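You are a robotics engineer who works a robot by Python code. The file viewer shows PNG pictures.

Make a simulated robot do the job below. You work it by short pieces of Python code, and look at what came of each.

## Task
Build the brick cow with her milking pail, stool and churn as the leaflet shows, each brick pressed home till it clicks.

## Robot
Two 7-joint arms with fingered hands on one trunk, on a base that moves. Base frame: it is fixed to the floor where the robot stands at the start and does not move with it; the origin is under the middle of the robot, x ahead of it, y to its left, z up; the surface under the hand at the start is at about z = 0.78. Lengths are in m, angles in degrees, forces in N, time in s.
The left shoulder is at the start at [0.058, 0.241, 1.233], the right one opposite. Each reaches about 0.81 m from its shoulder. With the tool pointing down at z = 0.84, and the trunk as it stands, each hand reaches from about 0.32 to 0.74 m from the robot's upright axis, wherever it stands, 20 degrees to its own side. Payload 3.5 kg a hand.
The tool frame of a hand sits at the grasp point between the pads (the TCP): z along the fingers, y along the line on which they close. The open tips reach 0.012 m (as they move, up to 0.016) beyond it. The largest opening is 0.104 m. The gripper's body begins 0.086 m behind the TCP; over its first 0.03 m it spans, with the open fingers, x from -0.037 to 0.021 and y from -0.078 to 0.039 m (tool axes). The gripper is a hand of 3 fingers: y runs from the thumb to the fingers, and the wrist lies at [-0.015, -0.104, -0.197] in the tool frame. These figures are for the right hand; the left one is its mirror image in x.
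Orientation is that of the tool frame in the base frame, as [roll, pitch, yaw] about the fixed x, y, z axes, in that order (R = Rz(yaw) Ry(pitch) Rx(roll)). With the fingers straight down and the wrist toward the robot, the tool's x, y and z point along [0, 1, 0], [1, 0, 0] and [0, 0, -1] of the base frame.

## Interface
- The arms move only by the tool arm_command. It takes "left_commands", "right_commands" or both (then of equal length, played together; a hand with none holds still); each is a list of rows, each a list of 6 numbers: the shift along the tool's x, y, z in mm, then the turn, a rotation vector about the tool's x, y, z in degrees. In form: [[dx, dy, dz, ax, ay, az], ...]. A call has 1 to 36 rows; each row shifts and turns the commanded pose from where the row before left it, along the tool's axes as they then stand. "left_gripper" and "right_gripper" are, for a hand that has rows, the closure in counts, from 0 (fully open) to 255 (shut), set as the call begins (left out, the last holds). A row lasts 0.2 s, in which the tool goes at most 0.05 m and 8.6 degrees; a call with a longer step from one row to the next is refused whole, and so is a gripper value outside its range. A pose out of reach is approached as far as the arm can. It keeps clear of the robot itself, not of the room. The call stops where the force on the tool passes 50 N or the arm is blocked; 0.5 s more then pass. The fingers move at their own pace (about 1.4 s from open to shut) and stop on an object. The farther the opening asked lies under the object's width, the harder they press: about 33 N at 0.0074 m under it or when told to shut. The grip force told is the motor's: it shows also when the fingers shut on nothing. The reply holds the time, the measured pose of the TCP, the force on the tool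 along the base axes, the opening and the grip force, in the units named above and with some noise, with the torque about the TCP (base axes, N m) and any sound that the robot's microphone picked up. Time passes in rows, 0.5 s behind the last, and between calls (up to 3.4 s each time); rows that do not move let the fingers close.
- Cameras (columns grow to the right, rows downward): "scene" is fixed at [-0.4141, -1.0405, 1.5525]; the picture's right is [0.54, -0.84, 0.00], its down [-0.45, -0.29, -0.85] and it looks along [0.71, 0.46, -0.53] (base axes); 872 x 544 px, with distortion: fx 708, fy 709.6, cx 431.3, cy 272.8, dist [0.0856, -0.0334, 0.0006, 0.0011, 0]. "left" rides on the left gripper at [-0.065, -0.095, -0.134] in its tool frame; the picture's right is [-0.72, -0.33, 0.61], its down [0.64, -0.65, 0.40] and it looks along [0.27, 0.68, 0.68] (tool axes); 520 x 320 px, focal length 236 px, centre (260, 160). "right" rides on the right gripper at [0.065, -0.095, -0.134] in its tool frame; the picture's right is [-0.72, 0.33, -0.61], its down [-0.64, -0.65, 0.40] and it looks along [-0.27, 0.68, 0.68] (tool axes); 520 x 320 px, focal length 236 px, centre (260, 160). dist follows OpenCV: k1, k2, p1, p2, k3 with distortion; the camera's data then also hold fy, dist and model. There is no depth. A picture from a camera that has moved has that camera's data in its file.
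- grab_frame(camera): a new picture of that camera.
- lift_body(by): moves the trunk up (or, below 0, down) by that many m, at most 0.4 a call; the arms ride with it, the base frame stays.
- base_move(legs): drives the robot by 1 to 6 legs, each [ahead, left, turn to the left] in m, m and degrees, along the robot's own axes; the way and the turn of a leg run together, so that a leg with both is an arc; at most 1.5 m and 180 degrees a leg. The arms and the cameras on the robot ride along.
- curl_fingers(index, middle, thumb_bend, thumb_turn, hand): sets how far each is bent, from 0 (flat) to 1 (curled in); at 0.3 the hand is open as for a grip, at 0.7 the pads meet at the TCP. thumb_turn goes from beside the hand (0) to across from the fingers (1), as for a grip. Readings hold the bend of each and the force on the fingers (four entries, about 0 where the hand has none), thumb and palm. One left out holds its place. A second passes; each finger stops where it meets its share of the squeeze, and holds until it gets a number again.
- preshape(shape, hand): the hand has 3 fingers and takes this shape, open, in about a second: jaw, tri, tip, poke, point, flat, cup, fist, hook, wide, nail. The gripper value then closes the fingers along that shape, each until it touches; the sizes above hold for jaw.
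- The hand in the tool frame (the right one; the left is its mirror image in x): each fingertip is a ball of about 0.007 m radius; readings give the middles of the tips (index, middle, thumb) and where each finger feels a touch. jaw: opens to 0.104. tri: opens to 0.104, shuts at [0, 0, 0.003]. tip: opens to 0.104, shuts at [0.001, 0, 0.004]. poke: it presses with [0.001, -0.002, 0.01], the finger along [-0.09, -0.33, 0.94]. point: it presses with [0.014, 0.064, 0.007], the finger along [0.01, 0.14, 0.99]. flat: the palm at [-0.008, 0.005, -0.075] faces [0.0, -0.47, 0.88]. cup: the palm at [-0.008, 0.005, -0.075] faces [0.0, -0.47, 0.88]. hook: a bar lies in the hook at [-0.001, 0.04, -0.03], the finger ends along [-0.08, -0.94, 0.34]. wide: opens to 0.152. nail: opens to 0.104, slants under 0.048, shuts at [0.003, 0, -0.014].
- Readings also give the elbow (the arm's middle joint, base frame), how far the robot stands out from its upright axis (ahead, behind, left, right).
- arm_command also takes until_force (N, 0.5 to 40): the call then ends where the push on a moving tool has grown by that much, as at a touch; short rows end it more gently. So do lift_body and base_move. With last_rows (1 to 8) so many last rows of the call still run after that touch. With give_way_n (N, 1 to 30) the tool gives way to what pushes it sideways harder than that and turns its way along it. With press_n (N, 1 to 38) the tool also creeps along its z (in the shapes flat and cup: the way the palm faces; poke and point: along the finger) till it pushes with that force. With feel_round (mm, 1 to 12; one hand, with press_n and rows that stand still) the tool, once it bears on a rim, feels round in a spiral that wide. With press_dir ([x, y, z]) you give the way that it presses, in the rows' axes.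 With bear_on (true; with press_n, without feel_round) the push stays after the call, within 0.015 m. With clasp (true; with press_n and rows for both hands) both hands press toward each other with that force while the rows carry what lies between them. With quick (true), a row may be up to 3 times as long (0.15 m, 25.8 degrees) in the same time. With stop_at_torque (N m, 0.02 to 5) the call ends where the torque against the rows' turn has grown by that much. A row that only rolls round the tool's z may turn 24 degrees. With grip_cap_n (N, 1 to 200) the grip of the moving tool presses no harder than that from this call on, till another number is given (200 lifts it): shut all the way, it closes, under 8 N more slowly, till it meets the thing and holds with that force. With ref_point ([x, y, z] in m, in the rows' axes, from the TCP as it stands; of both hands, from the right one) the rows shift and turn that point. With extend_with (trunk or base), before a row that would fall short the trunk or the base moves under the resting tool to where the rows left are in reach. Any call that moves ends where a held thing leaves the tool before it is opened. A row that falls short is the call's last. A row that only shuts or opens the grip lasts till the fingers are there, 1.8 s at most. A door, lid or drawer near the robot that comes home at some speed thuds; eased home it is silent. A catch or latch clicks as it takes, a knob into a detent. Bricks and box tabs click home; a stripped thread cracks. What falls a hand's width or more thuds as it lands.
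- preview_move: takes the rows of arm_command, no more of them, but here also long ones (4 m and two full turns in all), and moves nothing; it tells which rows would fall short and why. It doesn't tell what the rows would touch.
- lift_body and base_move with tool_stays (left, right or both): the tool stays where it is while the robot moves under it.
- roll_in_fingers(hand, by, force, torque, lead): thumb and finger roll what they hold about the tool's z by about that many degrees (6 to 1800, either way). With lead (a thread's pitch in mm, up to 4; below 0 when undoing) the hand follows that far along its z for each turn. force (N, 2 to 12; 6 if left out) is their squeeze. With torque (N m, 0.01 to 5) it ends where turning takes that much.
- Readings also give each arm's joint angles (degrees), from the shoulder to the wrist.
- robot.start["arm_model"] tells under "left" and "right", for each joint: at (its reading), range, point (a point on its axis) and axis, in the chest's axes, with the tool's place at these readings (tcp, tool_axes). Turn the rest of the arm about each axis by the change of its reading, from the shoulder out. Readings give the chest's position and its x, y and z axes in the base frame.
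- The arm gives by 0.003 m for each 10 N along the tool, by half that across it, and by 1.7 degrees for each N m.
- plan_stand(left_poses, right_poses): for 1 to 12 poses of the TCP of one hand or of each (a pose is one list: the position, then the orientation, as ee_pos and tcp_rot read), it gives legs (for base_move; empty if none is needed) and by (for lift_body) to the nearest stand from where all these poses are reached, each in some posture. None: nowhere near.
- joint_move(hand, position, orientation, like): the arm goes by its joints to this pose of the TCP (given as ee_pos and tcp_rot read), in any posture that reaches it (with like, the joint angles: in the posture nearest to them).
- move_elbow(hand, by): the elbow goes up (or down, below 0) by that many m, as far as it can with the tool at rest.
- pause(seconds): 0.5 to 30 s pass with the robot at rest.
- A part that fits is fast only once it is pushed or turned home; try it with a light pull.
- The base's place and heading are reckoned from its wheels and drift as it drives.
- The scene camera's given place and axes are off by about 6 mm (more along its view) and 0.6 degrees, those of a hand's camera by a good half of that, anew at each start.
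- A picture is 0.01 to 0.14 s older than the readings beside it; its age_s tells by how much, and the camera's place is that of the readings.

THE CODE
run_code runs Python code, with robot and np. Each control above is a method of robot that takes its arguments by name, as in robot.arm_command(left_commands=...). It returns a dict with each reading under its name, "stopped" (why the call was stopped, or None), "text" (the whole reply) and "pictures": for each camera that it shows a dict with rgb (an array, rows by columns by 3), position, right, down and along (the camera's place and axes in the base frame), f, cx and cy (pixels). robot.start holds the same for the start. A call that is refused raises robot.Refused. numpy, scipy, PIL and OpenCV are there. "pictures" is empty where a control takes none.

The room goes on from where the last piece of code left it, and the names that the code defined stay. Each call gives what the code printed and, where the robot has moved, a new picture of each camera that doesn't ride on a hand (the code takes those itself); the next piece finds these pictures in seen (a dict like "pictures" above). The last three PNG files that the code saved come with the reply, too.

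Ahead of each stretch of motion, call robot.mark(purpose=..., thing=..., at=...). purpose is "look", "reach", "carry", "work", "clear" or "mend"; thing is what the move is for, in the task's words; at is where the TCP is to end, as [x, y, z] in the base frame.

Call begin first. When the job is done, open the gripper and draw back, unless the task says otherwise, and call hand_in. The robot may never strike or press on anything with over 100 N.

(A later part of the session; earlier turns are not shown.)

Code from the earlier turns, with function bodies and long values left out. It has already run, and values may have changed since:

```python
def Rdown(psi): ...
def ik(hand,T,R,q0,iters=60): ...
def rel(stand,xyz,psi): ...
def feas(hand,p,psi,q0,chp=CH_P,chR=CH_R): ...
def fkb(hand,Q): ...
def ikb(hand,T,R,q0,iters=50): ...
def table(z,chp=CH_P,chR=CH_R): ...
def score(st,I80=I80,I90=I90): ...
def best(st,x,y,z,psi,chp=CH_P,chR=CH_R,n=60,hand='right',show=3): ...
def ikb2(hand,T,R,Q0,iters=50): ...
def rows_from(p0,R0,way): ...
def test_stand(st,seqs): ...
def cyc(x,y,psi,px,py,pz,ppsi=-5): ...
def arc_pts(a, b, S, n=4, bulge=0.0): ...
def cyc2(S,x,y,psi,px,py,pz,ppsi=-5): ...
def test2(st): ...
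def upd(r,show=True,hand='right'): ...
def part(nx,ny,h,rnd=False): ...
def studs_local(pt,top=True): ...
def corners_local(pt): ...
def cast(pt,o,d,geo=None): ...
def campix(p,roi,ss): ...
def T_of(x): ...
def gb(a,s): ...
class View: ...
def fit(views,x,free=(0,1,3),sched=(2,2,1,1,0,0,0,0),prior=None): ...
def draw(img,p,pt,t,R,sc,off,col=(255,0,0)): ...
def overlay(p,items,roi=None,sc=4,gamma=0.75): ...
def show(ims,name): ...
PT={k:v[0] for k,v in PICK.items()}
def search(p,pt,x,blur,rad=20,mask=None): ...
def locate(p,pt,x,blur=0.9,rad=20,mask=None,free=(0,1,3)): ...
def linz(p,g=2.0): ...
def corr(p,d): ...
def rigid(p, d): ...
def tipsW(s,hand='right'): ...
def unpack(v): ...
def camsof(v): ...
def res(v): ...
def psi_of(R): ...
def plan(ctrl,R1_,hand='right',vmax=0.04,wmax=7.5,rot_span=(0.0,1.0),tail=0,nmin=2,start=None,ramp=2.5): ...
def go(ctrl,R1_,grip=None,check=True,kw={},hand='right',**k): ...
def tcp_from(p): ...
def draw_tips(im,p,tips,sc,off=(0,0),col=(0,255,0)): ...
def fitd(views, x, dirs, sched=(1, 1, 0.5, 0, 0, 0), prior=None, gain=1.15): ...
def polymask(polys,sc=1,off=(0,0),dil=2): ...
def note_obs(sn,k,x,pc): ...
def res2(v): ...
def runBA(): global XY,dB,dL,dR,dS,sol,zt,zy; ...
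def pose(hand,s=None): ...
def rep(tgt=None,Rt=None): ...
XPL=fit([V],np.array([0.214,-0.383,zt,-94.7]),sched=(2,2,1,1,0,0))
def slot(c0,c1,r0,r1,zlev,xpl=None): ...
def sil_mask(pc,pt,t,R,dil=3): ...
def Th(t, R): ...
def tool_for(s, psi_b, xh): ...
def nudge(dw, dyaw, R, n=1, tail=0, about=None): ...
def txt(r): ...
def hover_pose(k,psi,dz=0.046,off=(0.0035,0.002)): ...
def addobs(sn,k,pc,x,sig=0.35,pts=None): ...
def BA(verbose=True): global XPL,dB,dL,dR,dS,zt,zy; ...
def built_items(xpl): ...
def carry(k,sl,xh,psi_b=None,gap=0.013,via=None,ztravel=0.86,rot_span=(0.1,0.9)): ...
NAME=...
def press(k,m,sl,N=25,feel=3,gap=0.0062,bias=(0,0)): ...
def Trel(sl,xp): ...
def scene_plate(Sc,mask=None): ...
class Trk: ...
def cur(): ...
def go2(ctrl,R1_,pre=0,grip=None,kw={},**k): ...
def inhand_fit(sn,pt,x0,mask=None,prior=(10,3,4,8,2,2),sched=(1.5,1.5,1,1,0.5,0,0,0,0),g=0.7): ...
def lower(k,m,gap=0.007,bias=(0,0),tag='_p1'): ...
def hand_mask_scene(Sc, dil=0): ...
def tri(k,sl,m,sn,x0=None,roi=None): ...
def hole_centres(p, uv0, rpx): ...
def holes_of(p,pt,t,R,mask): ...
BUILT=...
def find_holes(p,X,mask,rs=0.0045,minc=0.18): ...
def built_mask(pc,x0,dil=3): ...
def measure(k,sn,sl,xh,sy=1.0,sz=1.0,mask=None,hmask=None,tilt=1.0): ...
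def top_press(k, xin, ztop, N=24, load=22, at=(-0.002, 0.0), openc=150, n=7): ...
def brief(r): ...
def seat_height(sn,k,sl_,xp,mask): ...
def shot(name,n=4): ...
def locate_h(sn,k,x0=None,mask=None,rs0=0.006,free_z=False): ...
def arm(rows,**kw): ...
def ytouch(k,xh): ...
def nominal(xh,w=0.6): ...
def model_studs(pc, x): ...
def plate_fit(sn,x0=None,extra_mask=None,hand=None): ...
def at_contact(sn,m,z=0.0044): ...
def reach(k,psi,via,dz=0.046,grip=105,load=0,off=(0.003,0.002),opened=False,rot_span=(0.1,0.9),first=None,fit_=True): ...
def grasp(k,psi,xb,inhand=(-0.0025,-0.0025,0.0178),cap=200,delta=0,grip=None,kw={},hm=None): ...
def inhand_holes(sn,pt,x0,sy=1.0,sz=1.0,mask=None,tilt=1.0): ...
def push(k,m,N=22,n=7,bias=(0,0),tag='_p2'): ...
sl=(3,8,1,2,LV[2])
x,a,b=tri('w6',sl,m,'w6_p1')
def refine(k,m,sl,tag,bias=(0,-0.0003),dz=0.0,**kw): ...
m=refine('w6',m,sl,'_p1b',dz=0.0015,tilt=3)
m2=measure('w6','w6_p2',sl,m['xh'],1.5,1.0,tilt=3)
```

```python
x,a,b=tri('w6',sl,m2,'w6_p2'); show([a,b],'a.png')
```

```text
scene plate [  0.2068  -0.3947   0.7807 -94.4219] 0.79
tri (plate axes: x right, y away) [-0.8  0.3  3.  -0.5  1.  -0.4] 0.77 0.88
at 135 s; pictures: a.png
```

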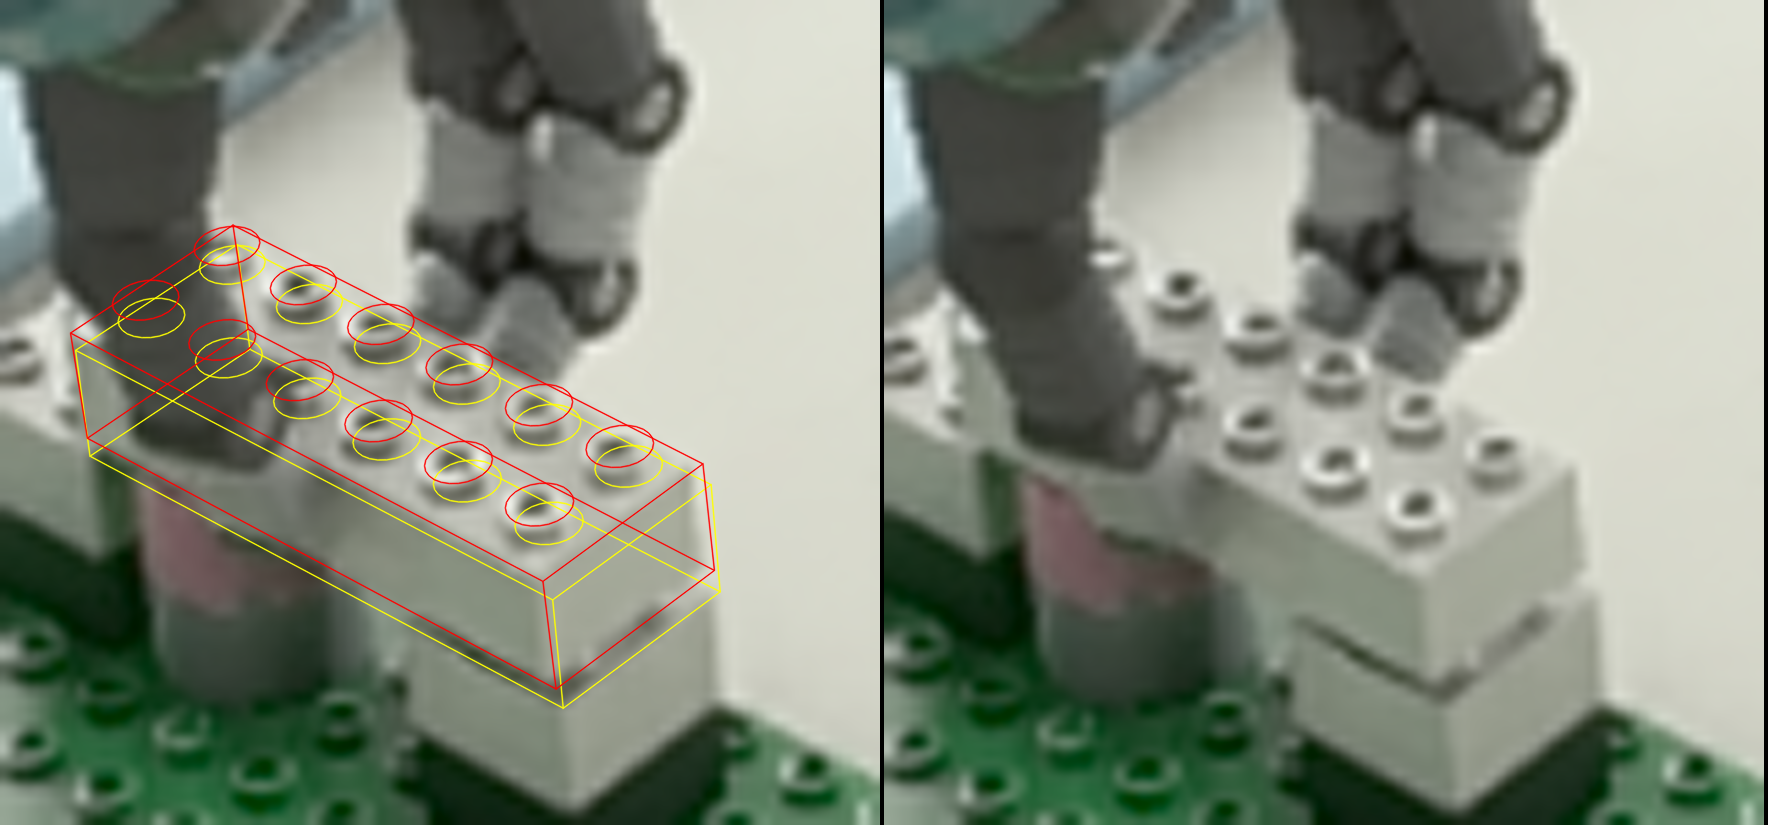

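```python
robot.mark(purpose='work',thing=NAME['w6'],at=[0.242,-0.391,0.841])
r=arm([[0,0,-8,0,0,0],[-0.9,0,-3.5,0,0,0],[-0.9,0,0,0,0,0]]); brief(r)
shot('w6_p3',4); m=measure('w6','w6_p3',sl,m2['xh'],1.5,0.5,tilt=3)
x,a,b=tri('w6',sl,m,'w6_p3'); show([m['im'],b],'a.png')
```

```text
t 135.8 stop: None heard: None F [0.1, 1.7, 8.0] w 0.0206 gf 33.0 q [-48.6, 23.1, 63.3, 103.0, 67.1, -51.7, -17.6]
  touch [[0.5, 12.1, 3.7], [-11.1, 11.9, 3.6], [-1.2, -19.8, 2.1]] ff [21.5, 12.4, 0.0, 0.1, 32.0, 0.0]
w6_p3 in hand [-4.93 -2.89 16.97  4.26 -0.31 -1.21] n 7 res [0.41 0.29 0.03 0.1  0.11 0.17 0.15]
w6_p3 plate [  0.2072  -0.3945   0.7805 -94.1364   0.221   -0.0107] n 49 (on bricks 4, res 0.09) med px 0.19 out 0
brick-slot mm [0.  0.6 3.5] yaw -1.7 slot in hand [-5.9 -2.8 20.5]
scene plate [  0.207   -0.3948   0.7807 -94.4857] 0.79
tri (plate axes: x right, y away) [-0.7  0.   3.6 -1.7  0.9 -0.4] 0.8 0.87
at 136 s; pictures: scene, a.png
```

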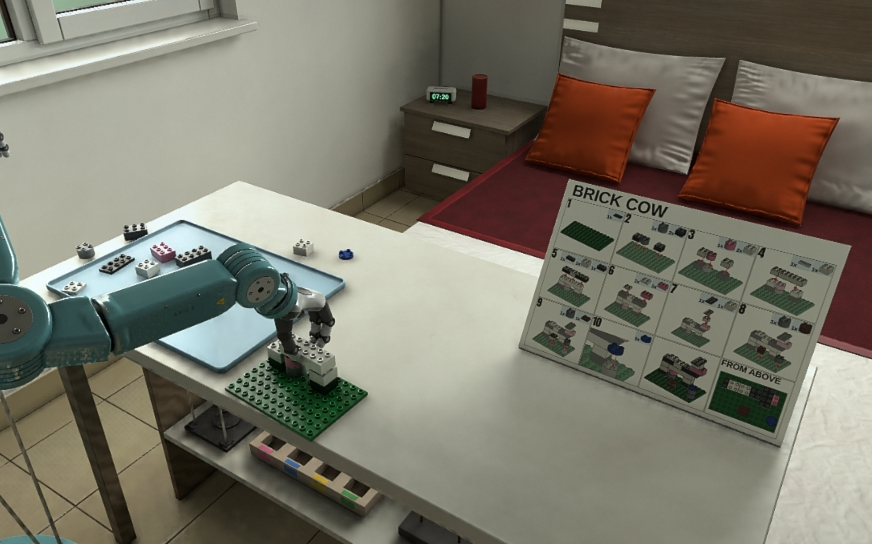

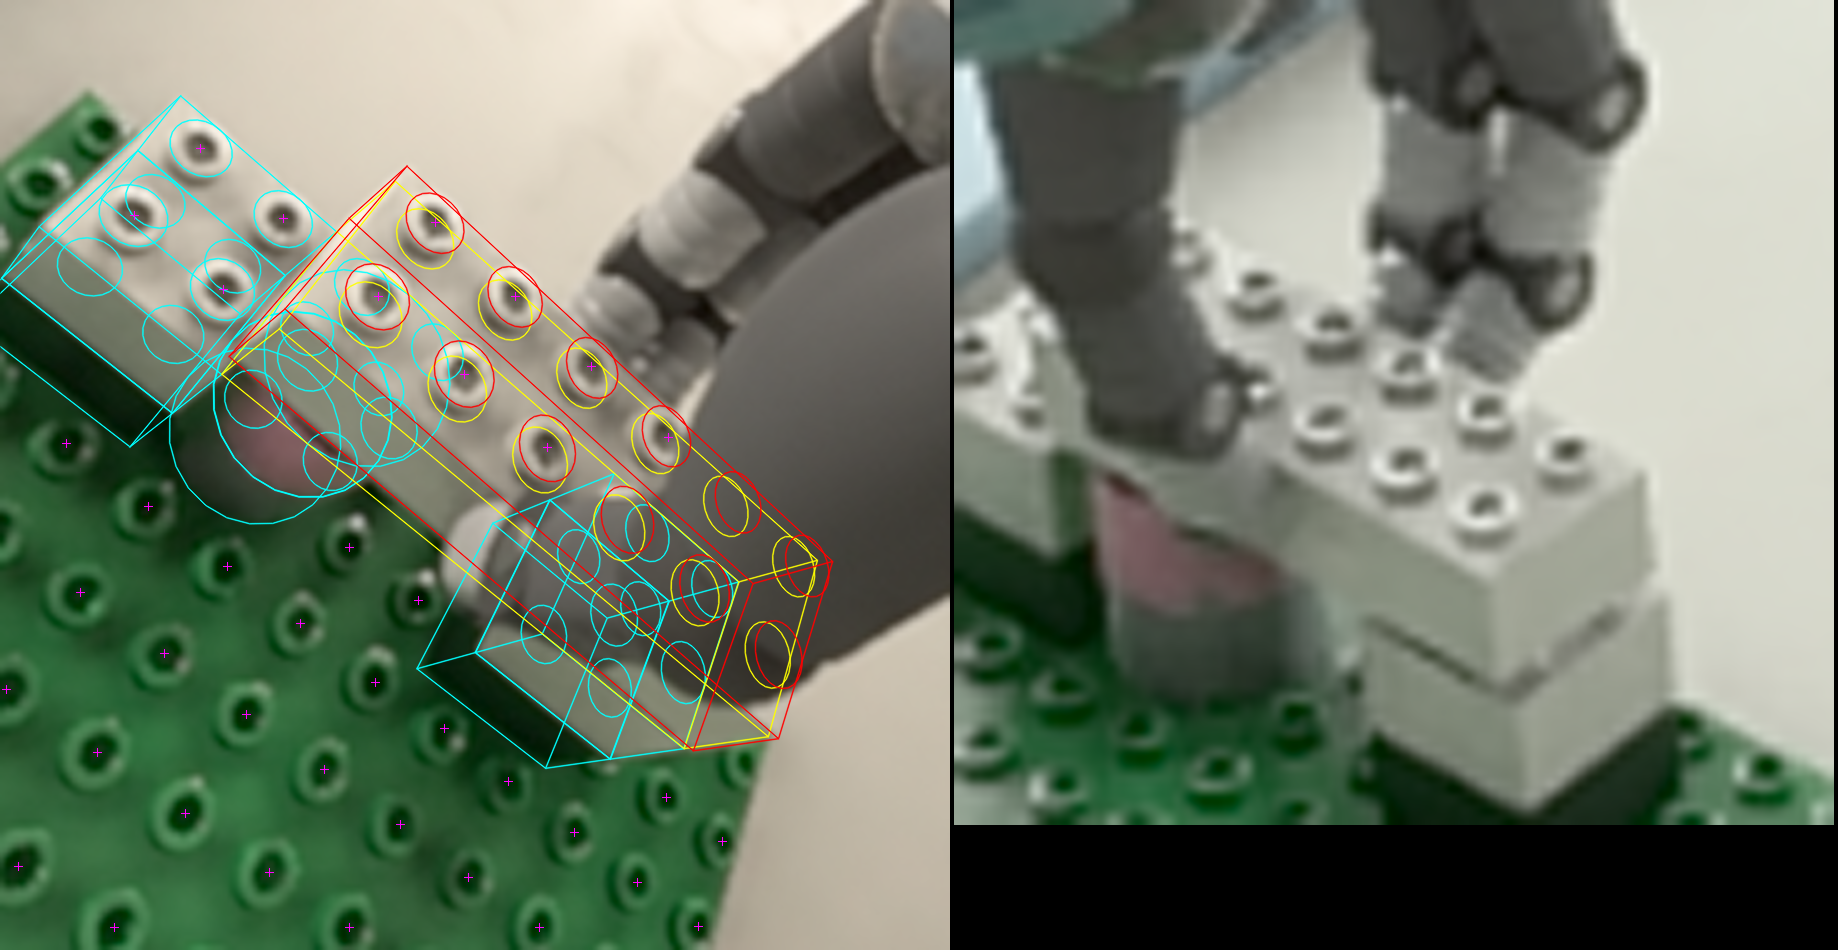

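```python
rows=nudge([0,-0.0006,0],2.0,m['R'],n=2,about=m['xh'][:3])+[[0]*6]*2
r=arm(rows,press_n=8); brief(r)
shot('w6_p4',4); m=measure('w6','w6_p4',sl,m['xh'],1.5,0.5,tilt=3)
x,a,b=tri('w6',sl,m,'w6_p4'); show([m['im'],b],'a.png')
```

```text
t 137.1 stop: None heard: None F [1.2, -1.4, 7.6] w 0.0202 gf 33.0 q [-49.0, 23.6, 63.4, 102.1, 69.0, -51.6, -20.5]
  touch [[6.4, 13.1, 4.1], [-11.1, 12.4, 4.1], [-0.3, -18.6, 3.3]] ff [22.0, 11.4, 0.0, 0.1, 32.7, 0.1]
w6_p4 in hand [-2.54 -3.06 17.18  3.79  0.07 -0.16] n 7 res [0.22 0.18 0.14 0.08 0.11 0.02 0.28]
w6_p4 plate [  0.206   -0.3943   0.7802 -93.813    0.3039  -0.0876] n 49 (on bricks 4, res 0.14) med px 0.14 out 0
brick-slot mm [ 0.1 -0.1  2.6] yaw 0.1 slot in hand [-2.5 -3.2 19.8]
scene plate [  0.206   -0.3943   0.7807 -94.1264] 0.77
tri (plate axes: x right, y away) [ 0.4  0.7  2.4 -0.2  0.9 -0.5] 0.76 0.88
at 137 s; pictures: scene, a.png
```

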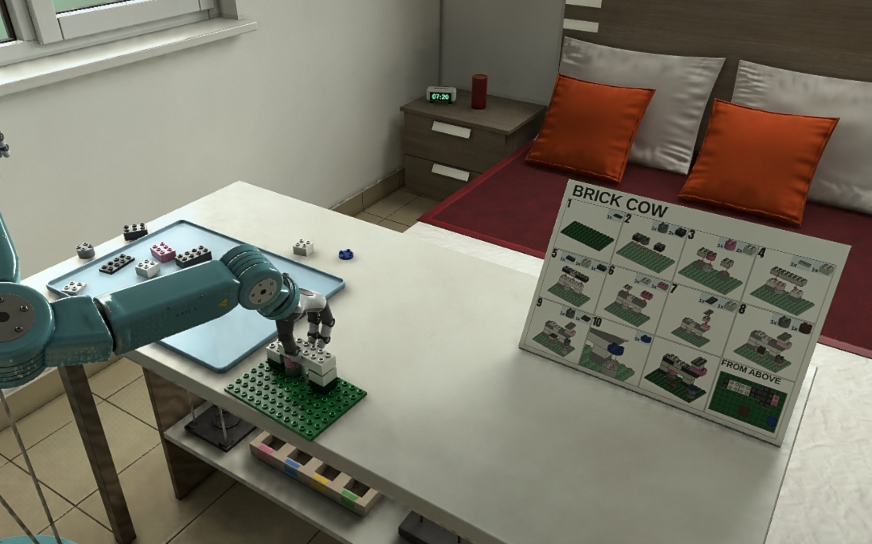

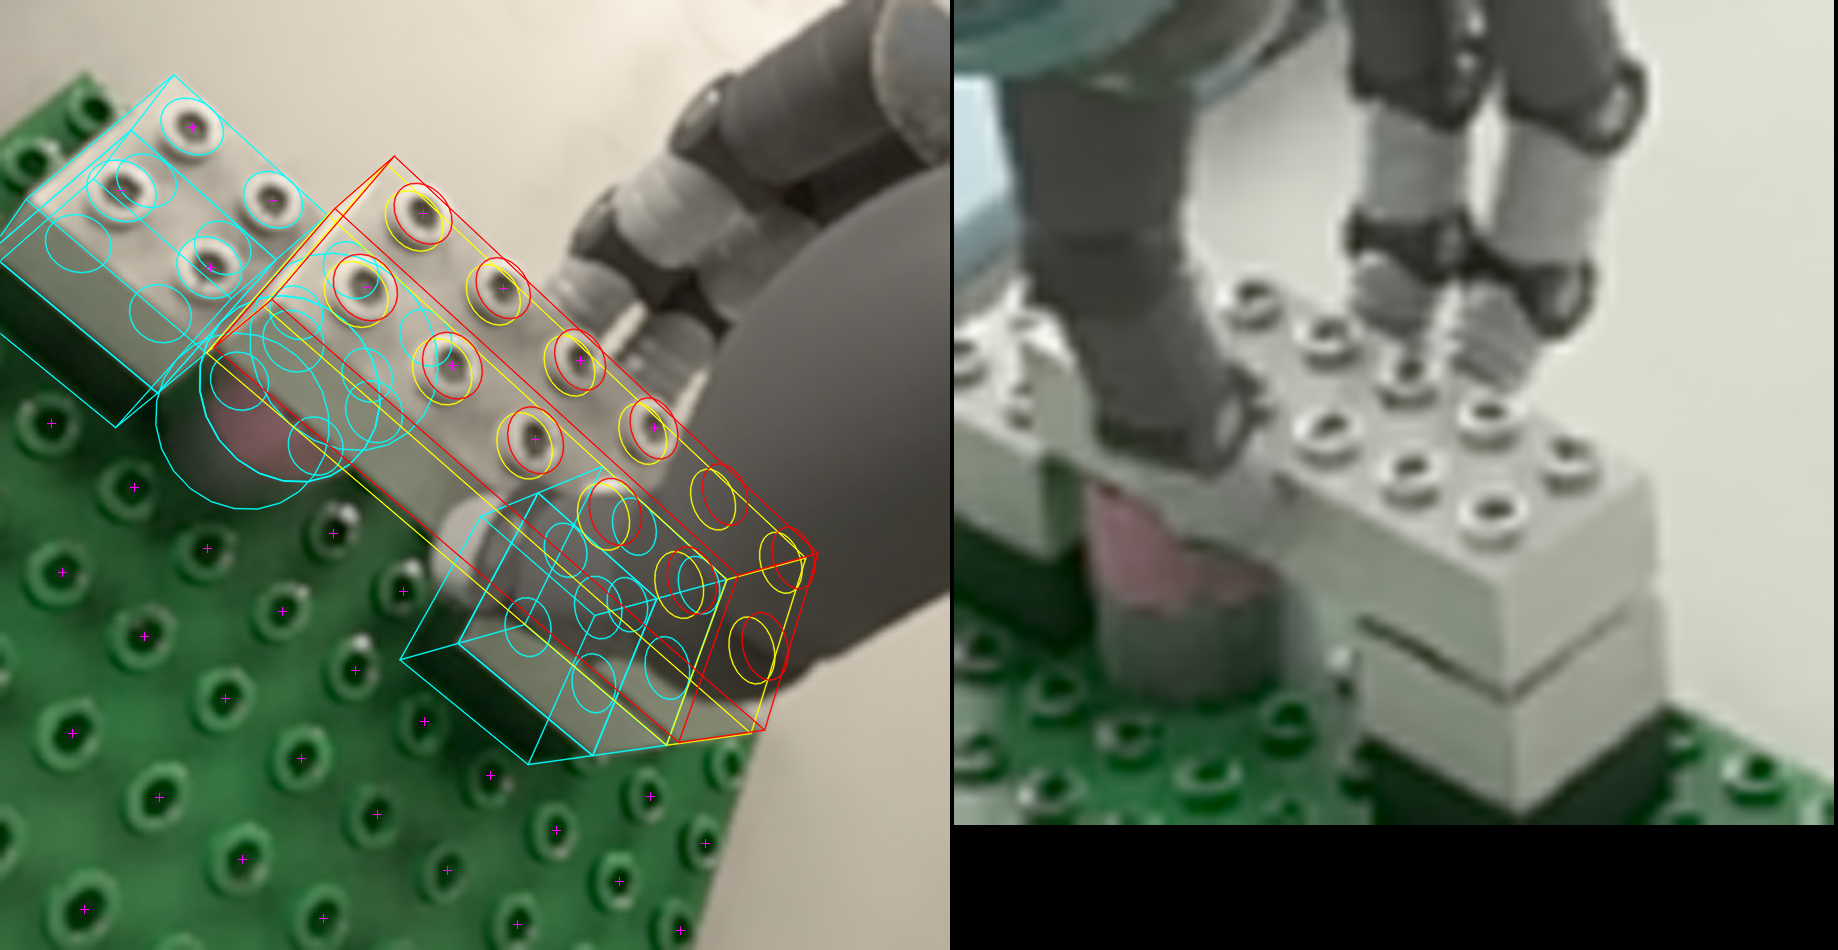

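```python
r=arm([[0]*6]*8,press_n=30); brief(r); print('  meanF',r.get('right_mean force'))
shot('w6_p5',4); m2=measure('w6','w6_p5',sl,m['xh'],1.5,1.0,tilt=3)
x,a,b=tri('w6',sl,m2,'w6_p5'); show([m2['im'],b],'a.png')
```

```text
t 138.9 stop: None heard: click F [-4.8, -0.6, 30.6] w 0.0208 gf 33.1 q [-48.2, 23.6, 62.5, 100.9, 68.5, -50.7, -21.1]
  touch [[6.7, 12.0, 3.1], [-10.0, 11.1, 3.3], [0.5, -19.6, 3.3]] ff [22.5, 11.5, 0.0, 0.0, 38.1, 0.1]
  meanF [-3.22, -0.8, 23.75]
w6_p5 in hand [-3.04 -2.97 16.51  3.98 -0.1  -0.48] n 7 res [0.1  0.15 0.2  0.16 0.13 0.11 0.04]
w6_p5 plate [  0.2061  -0.3934   0.7805 -93.7749   0.1179   0.0097] n 49 (on bricks 4, res 0.18) med px 0.19 out 0
brick-slot mm [ 1.3 -0.8 -1.7] yaw -0.2 slot in hand [-2.4 -4.2 14.8]
scene plate [  0.2061  -0.3942   0.7807 -94.0871] 0.77
tri (plate axes: x right, y away) [ 0.4  0.5 -0.7 -0.3  0.8 -0.4] 0.85 0.88
at 139 s; pictures: scene, a.png
```

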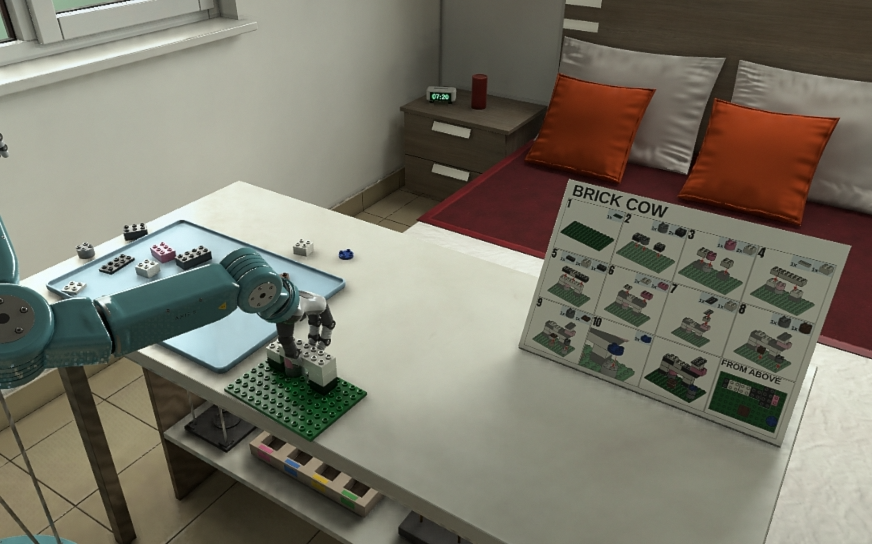

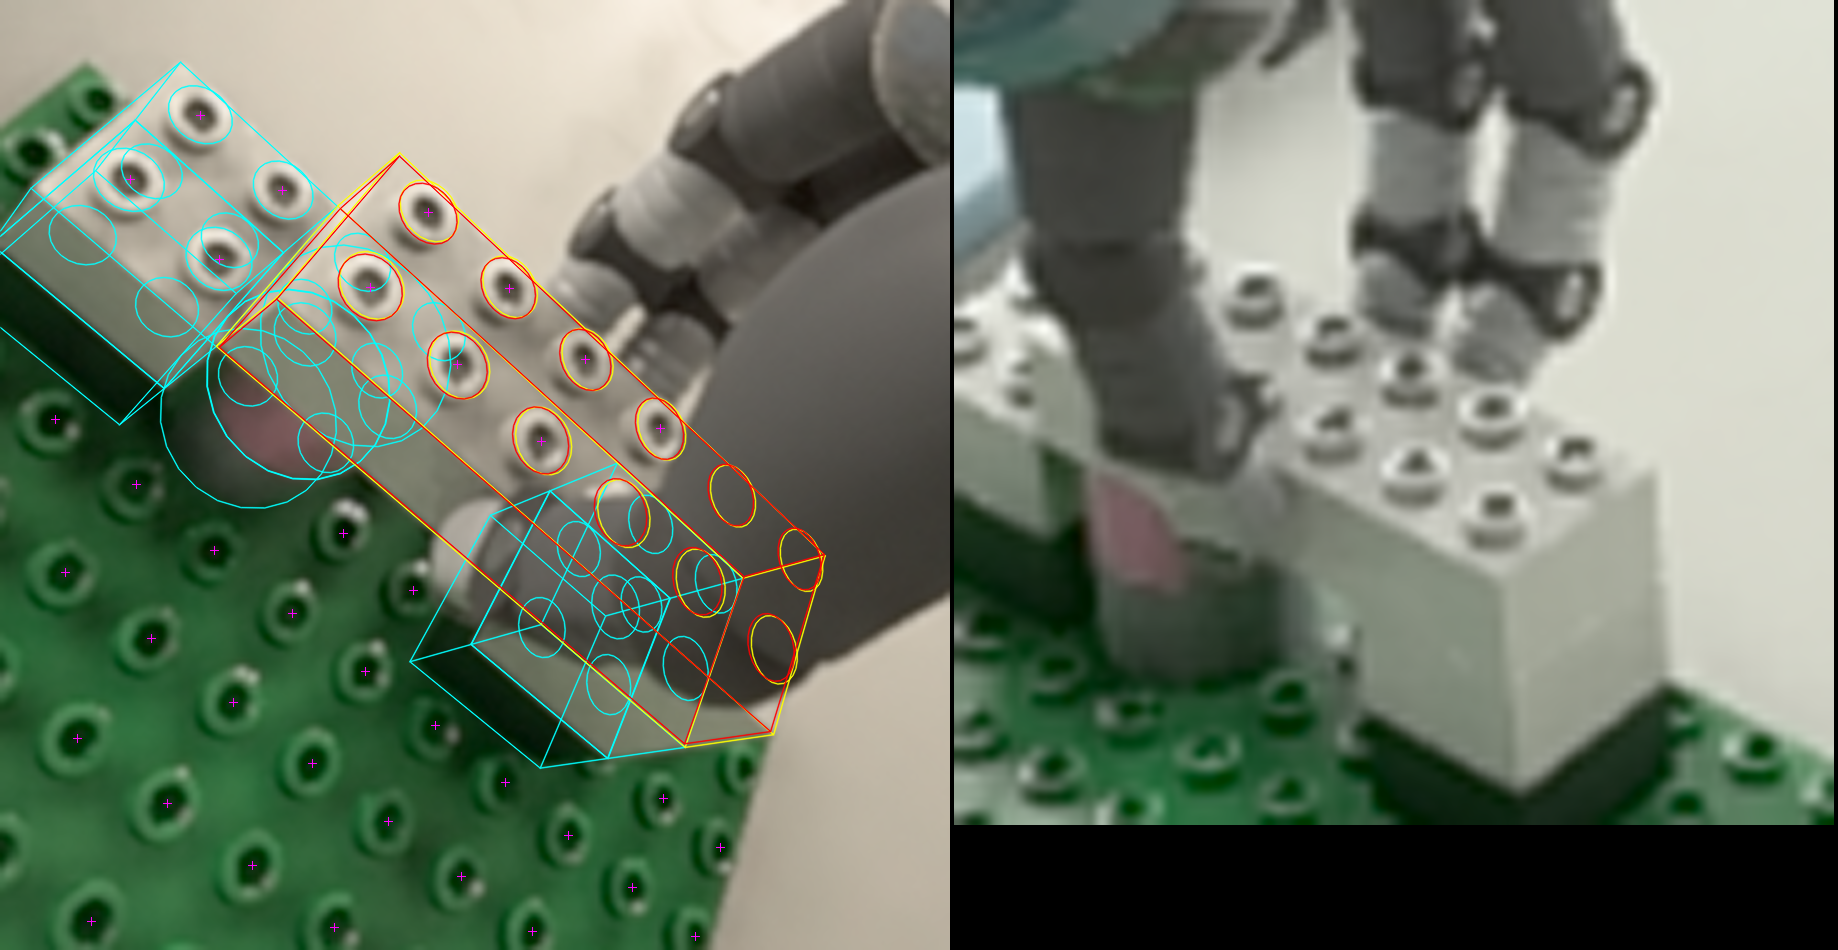

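```python
HB=0.0193; LV=[i*HB for i in range(7)]
for k in PT:
    if abs(PT[k]['h']-0.0194)<1e-6: PT[k]['h']=0.0193
sl=(3,8,1,2,LV[2]); BUILT.append(('w6',)+sl)
BUILT=[b[:5]+(round(b[5]/HB)*HB,) for b in BUILT]; XPL[[0,1,3]]=m2['xp'][[0,1,3]]
xb=reach('wFar',11.3,[(0.32,-0.35,0.905),(0.50,-0.17,0.89)],load=30,first=0.045,grip=110,off=(0.004,0.002))
```

```text
t 140.0 stop: None heard: None F [0.5, -1.0, -0.5] w 0.0449 gf 0.1 q [-49.3, 23.6, 63.6, 102.4, 69.2, -52.0, -20.3]
  rows 16 dev [[0.1, 0.0, -1.9], [0.4, 0.5, -0.5]]
t 143.8 stop: None heard: None F [-0.9, 0.0, 0.6] w 0.0575 gf 0.1 q [29.4, 45.9, -7.5, 67.7, 39.1, -55.9, 9.9]
tcp [ 0.5583 -0.1013  0.8434] psi 11.04 tilt [-0.14  0.05] err mm [ 0.2  0.2 -1.1] rot err [ 0.05  0.14 -0.26]
wFar_h wFar [ 0.5581 -0.1064  0.7803 10.8919] d [ 1.3 -0.5 -0.  -0.3] n 3 res [0.03 0.05 0.07]
wFar_h wFar [ 0.5582 -0.1064  0.7803 10.8927] d [ 1.3 -0.5 -0.1 -0.3] n 3 res [0.04 0.04 0.07]
at 144 s; pictures: scene, a.png
```

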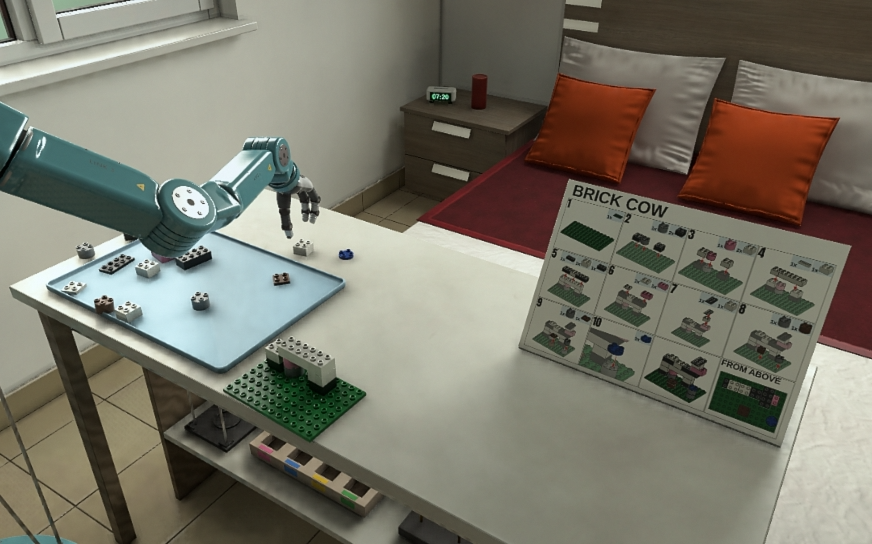

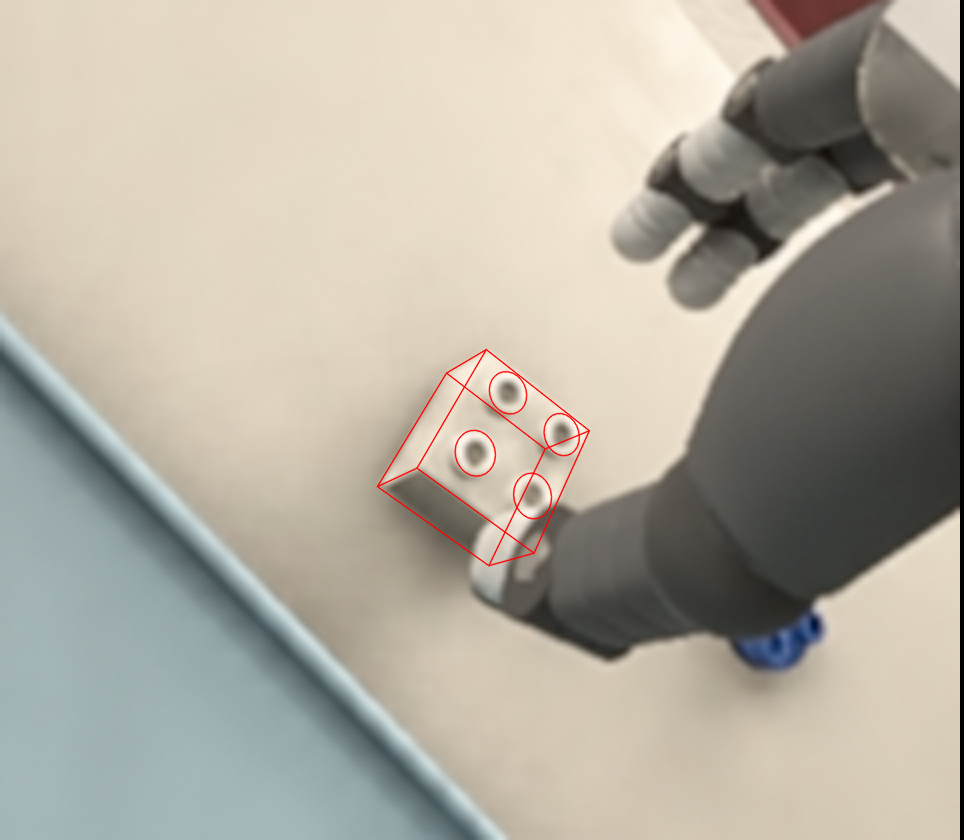

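```python
xh=grasp('wFar',11,xb,inhand=(-0.0035,-0.0025,0.0175),cap=27)
sl=(1,2,1,2,LV[2])
carry('wFar',sl,nominal(xh,0.3),gap=0.029,via=[(0.51,-0.15,0.875),(0.32,-0.30,0.905)])
m=measure('wFar','wFar_p0',sl,ytouch('wFar',xh),0.7,0.7); im0=m['im']
assert np.abs(m['d'][:2]).max()<0.008 and abs(m['dy'])<12 and inhand_holes.ok
XPL[[0,1,3]]=m['xp'][[0,1,3]]
lower('wFar',m,gap=0.0088,bias=(0.0008,-0.0007))
m=measure('wFar','wFar_p1',sl,ytouch('wFar',m['xh']),0.7,0.7)
x,a,b=tri('wFar',sl,m,'wFar_p1'); show([m['im'],a],'a.png')
```

```text
rows 5 dev [[-0.6, 0.1, -0.9], [-0.5, 0.8, -0.8]]
t 145.2 stop: None heard: None F [0.4, -0.4, 0.4] w 0.0575 gf 0.0 q [30.7, 42.2, -9.0, 58.2, 38.8, -48.3, 5.6]
tcp [ 0.5596 -0.1023  0.7974] psi 10.90 tilt [-0.09  0.06] err mm [-0.3  0.2 -0.4] rot err [0.06 0.09 0.  ]
t 147.1 stop: None heard: None F [-0.1, 0.4, 0.8] w 0.0287 gf 26.5 q [30.7, 42.2, -9.0, 58.1, 38.8, -48.3, 5.6]
  touch [[6.6, 13.1, 3.4], [-10.3, 14.2, 2.4], [1.5, -18.4, 1.5]] ff [11.9, 6.5, 0.0, 0.1, 18.5, 0.1]
  expected in-hand y,z -2.8 16.9 dev [[-0.2, -0.2, -0.6], [-0.2, 0.5, -0.6]]
wFar_g1 in hand [-3.64 -2.22 16.25  3.22  0.1  -0.33] n 3 res [0.47 0.58 0.06]
  rows 15 dev [[0.4, -2.6, 1.3], [0.0, -3.9, 0.8]]
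t 150.3 stop: None heard: None F [-0.2, -0.9, 0.0] w 0.0237 gf 26.9 q [-49.2, 20.4, 61.3, 118.5, 56.0, -56.3, -2.4]
  touch [[5.3, 13.4, 3.3], [-10.0, 12.9, 3.7], [1.2, -18.6, 3.7]] ff [14.9, 8.9, 0.0, 0.0, 23.8, 0.0]
tcp [ 0.2448 -0.3314  0.8704] psi -1.76 tilt [ 0.1  -0.33] err mm [ 0.2 -3.3  1. ] rot err [-0.33 -0.1   0.22]
wFar_p0 in hand [-2.72 -2.72 16.14  4.44  0.07 -0.31] n 3 res [0.2  0.2  0.03]
wFar_p0 plate [  0.2052  -0.3936   0.7814 -93.6633   0.0292   0.0319] n 33 (on bricks 6, res 0.17) med px 0.18 out 1
brick-slot mm [ 0.8 -2.4 29.5] yaw -2.5 slot in hand [-0.2 -3.6 45.6]
t 151.5 stop: None heard: None F [0.1, -0.2, 0.3] w 0.0237 gf 27.0 q [-48.5, 20.2, 58.3, 115.5, 56.8, -53.1, -6.9]
  touch [[4.3, 15.5, 2.8], [-11.1, 15.1, 3.8], [1.1, -17.5, 2.2]] ff [15.4, 10.0, 0.1, 0.1, 25.3, 0.1]
  dev [[1.6, -0.4, -0.8], [2.5, 0.1, -1.9]]
wFar_p1 in hand [-3.18 -2.29 16.37  3.94  0.27  0.04] n 3 res [0.05 0.16 0.1 ]
wFar_p1 plate [  0.2054  -0.3938   0.7816 -93.6118   0.0658   0.0198] n 32 (on bricks 7, res 0.25) med px 0.19 out 0
brick-slot mm [0.6 0.6 7.6] yaw 0.5 slot in hand [-3.8 -3.  24. ]
scene plate [  0.2044  -0.394    0.7807 -93.9538] 0.75
tri (plate axes: x right, y away) [ 0.1  0.8  7.7  0.9  0.2 -0.5] 0.79 0.88
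at 152 s; pictures: scene, a.png
```

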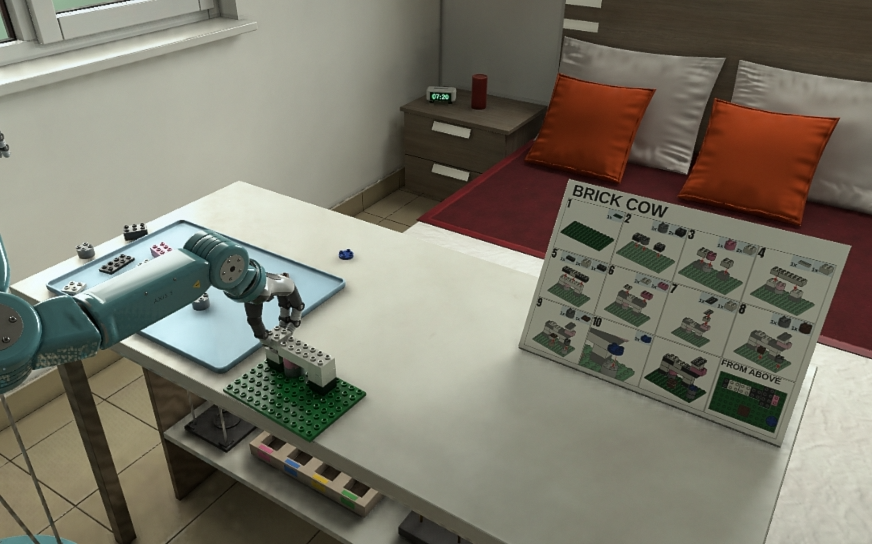

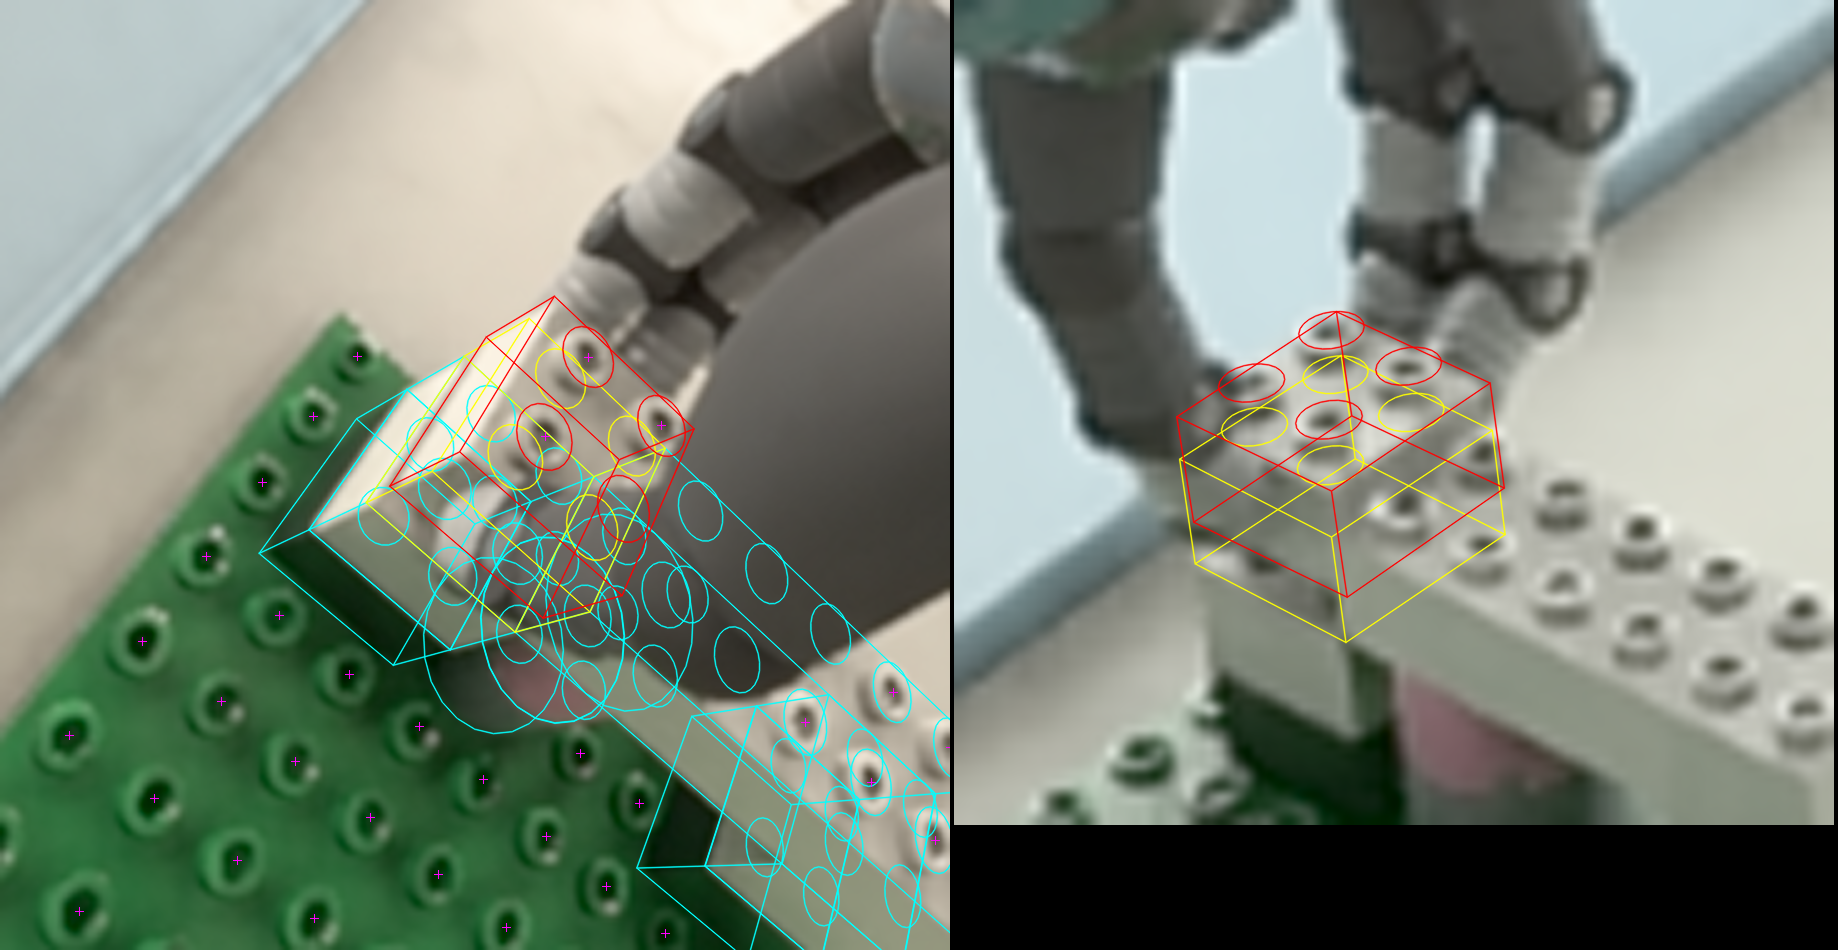

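```python
def seton(k,m,sl,tag='_s',bias=(0,-0.0004),N=7,n=5,**kw):
    R=m['R']; d=-m['d']*[1,1,0]+R@np.array([bias[0],bias[1],0])
    robot.mark(purpose='work',thing=NAME[k],at=[float(v) for v in m['t']-m['d']])
    r=arm(nudge(d,-m['dy'],R,about=m['xh'][:3])+[[0]*6]*(n-1),press_n=N); brief(r)
    shot(k+tag,5); m=measure(k,k+tag,sl,ytouch(k,m['xh']),1.0,0.6,**kw); m['r']=r
    print('  if on stud tops:',(at_contact(k+tag,m,0.004)[0]*1000).round(1),' if sunk to 2.3:',(at_contact(k+tag,m,0.0023)[0]*1000).round(1))
    return m
def home(k,m,sl,N=22,n=6,tag='_e',**kw):
    r=arm([[0]*6]*n,press_n=N); brief(r); print('  meanF',r.get('right_mean force'))
    shot(k+tag,4); m2=measure(k,k+tag,sl,m['xh'],1.5,1.0,**kw); m2['r']=r; m2['click']='click' in str(r.get('heard'))
    return m2
m['d']=np.array([0.0007,0.0003,0.0076])
m=seton('wFar',m,sl); ims=[m['im']]
if m['d'][2]<0.0032 and np.abs(m['d'][:2]).max()<0.0013:
    m2=home('wFar',m,sl); ims.append(m2['im'])
show(ims,'a.png')
```

```text
t 152.7 stop: None heard: None F [-0.6, 1.3, 6.4] w 0.0236 gf 27.2 q [-48.0, 19.8, 57.7, 115.0, 55.9, -52.5, -6.7]
  touch [[7.2, 14.0, 2.5], [-10.9, 12.5, 3.4], [0.6, -17.7, 2.4]] ff [17.2, 9.7, 0.0, 0.1, 27.5, 0.0]
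wFar_s in hand [-2.59 -2.17 16.32  3.73  0.37 -0.13] n 3 res [0.07 0.17 0.13]
wFar_s plate [  0.2059  -0.3931   0.7815 -93.7486   0.0766  -0.0228] n 31 (on bricks 6, res 0.15) med px 0.17 out 1
brick-slot mm [-0.   0.4  3. ] yaw 0.1 slot in hand [-3.  -2.3 19.3]
  if on stud tops: [-0.7  0.9  4. ]  if sunk to 2.3: [ 0.5 -0.   2.3]
t 154.1 stop: None heard: click F [-4.1, -0.5, 22.7] w 0.0247 gf 26.8 q [-47.6, 19.7, 57.0, 114.2, 55.7, -51.5, -7.5]
  touch [[4.5, 13.5, 3.1], [-10.8, 13.4, 3.4], [1.3, -18.2, 1.3]] ff [16.1, 9.9, 0.1, 0.1, 29.9, 0.1]
  meanF [-2.16, -0.99, 16.06]
wFar_e in hand [-4.01 -2.25 15.76  4.61  0.36 -0.44] n 3 res [0.39 0.53 0.06]
wFar_e plate [  0.2053  -0.3937   0.7806 -93.6405   0.043    0.0192] n 32 (on bricks 7, res 0.21) med px 0.21 out 2
brick-slot mm [ 0.4 -0.8 -0.3] yaw -0.6 slot in hand [-3.3 -2.7 15.5]
at 154 s; pictures: scene, a.png
```

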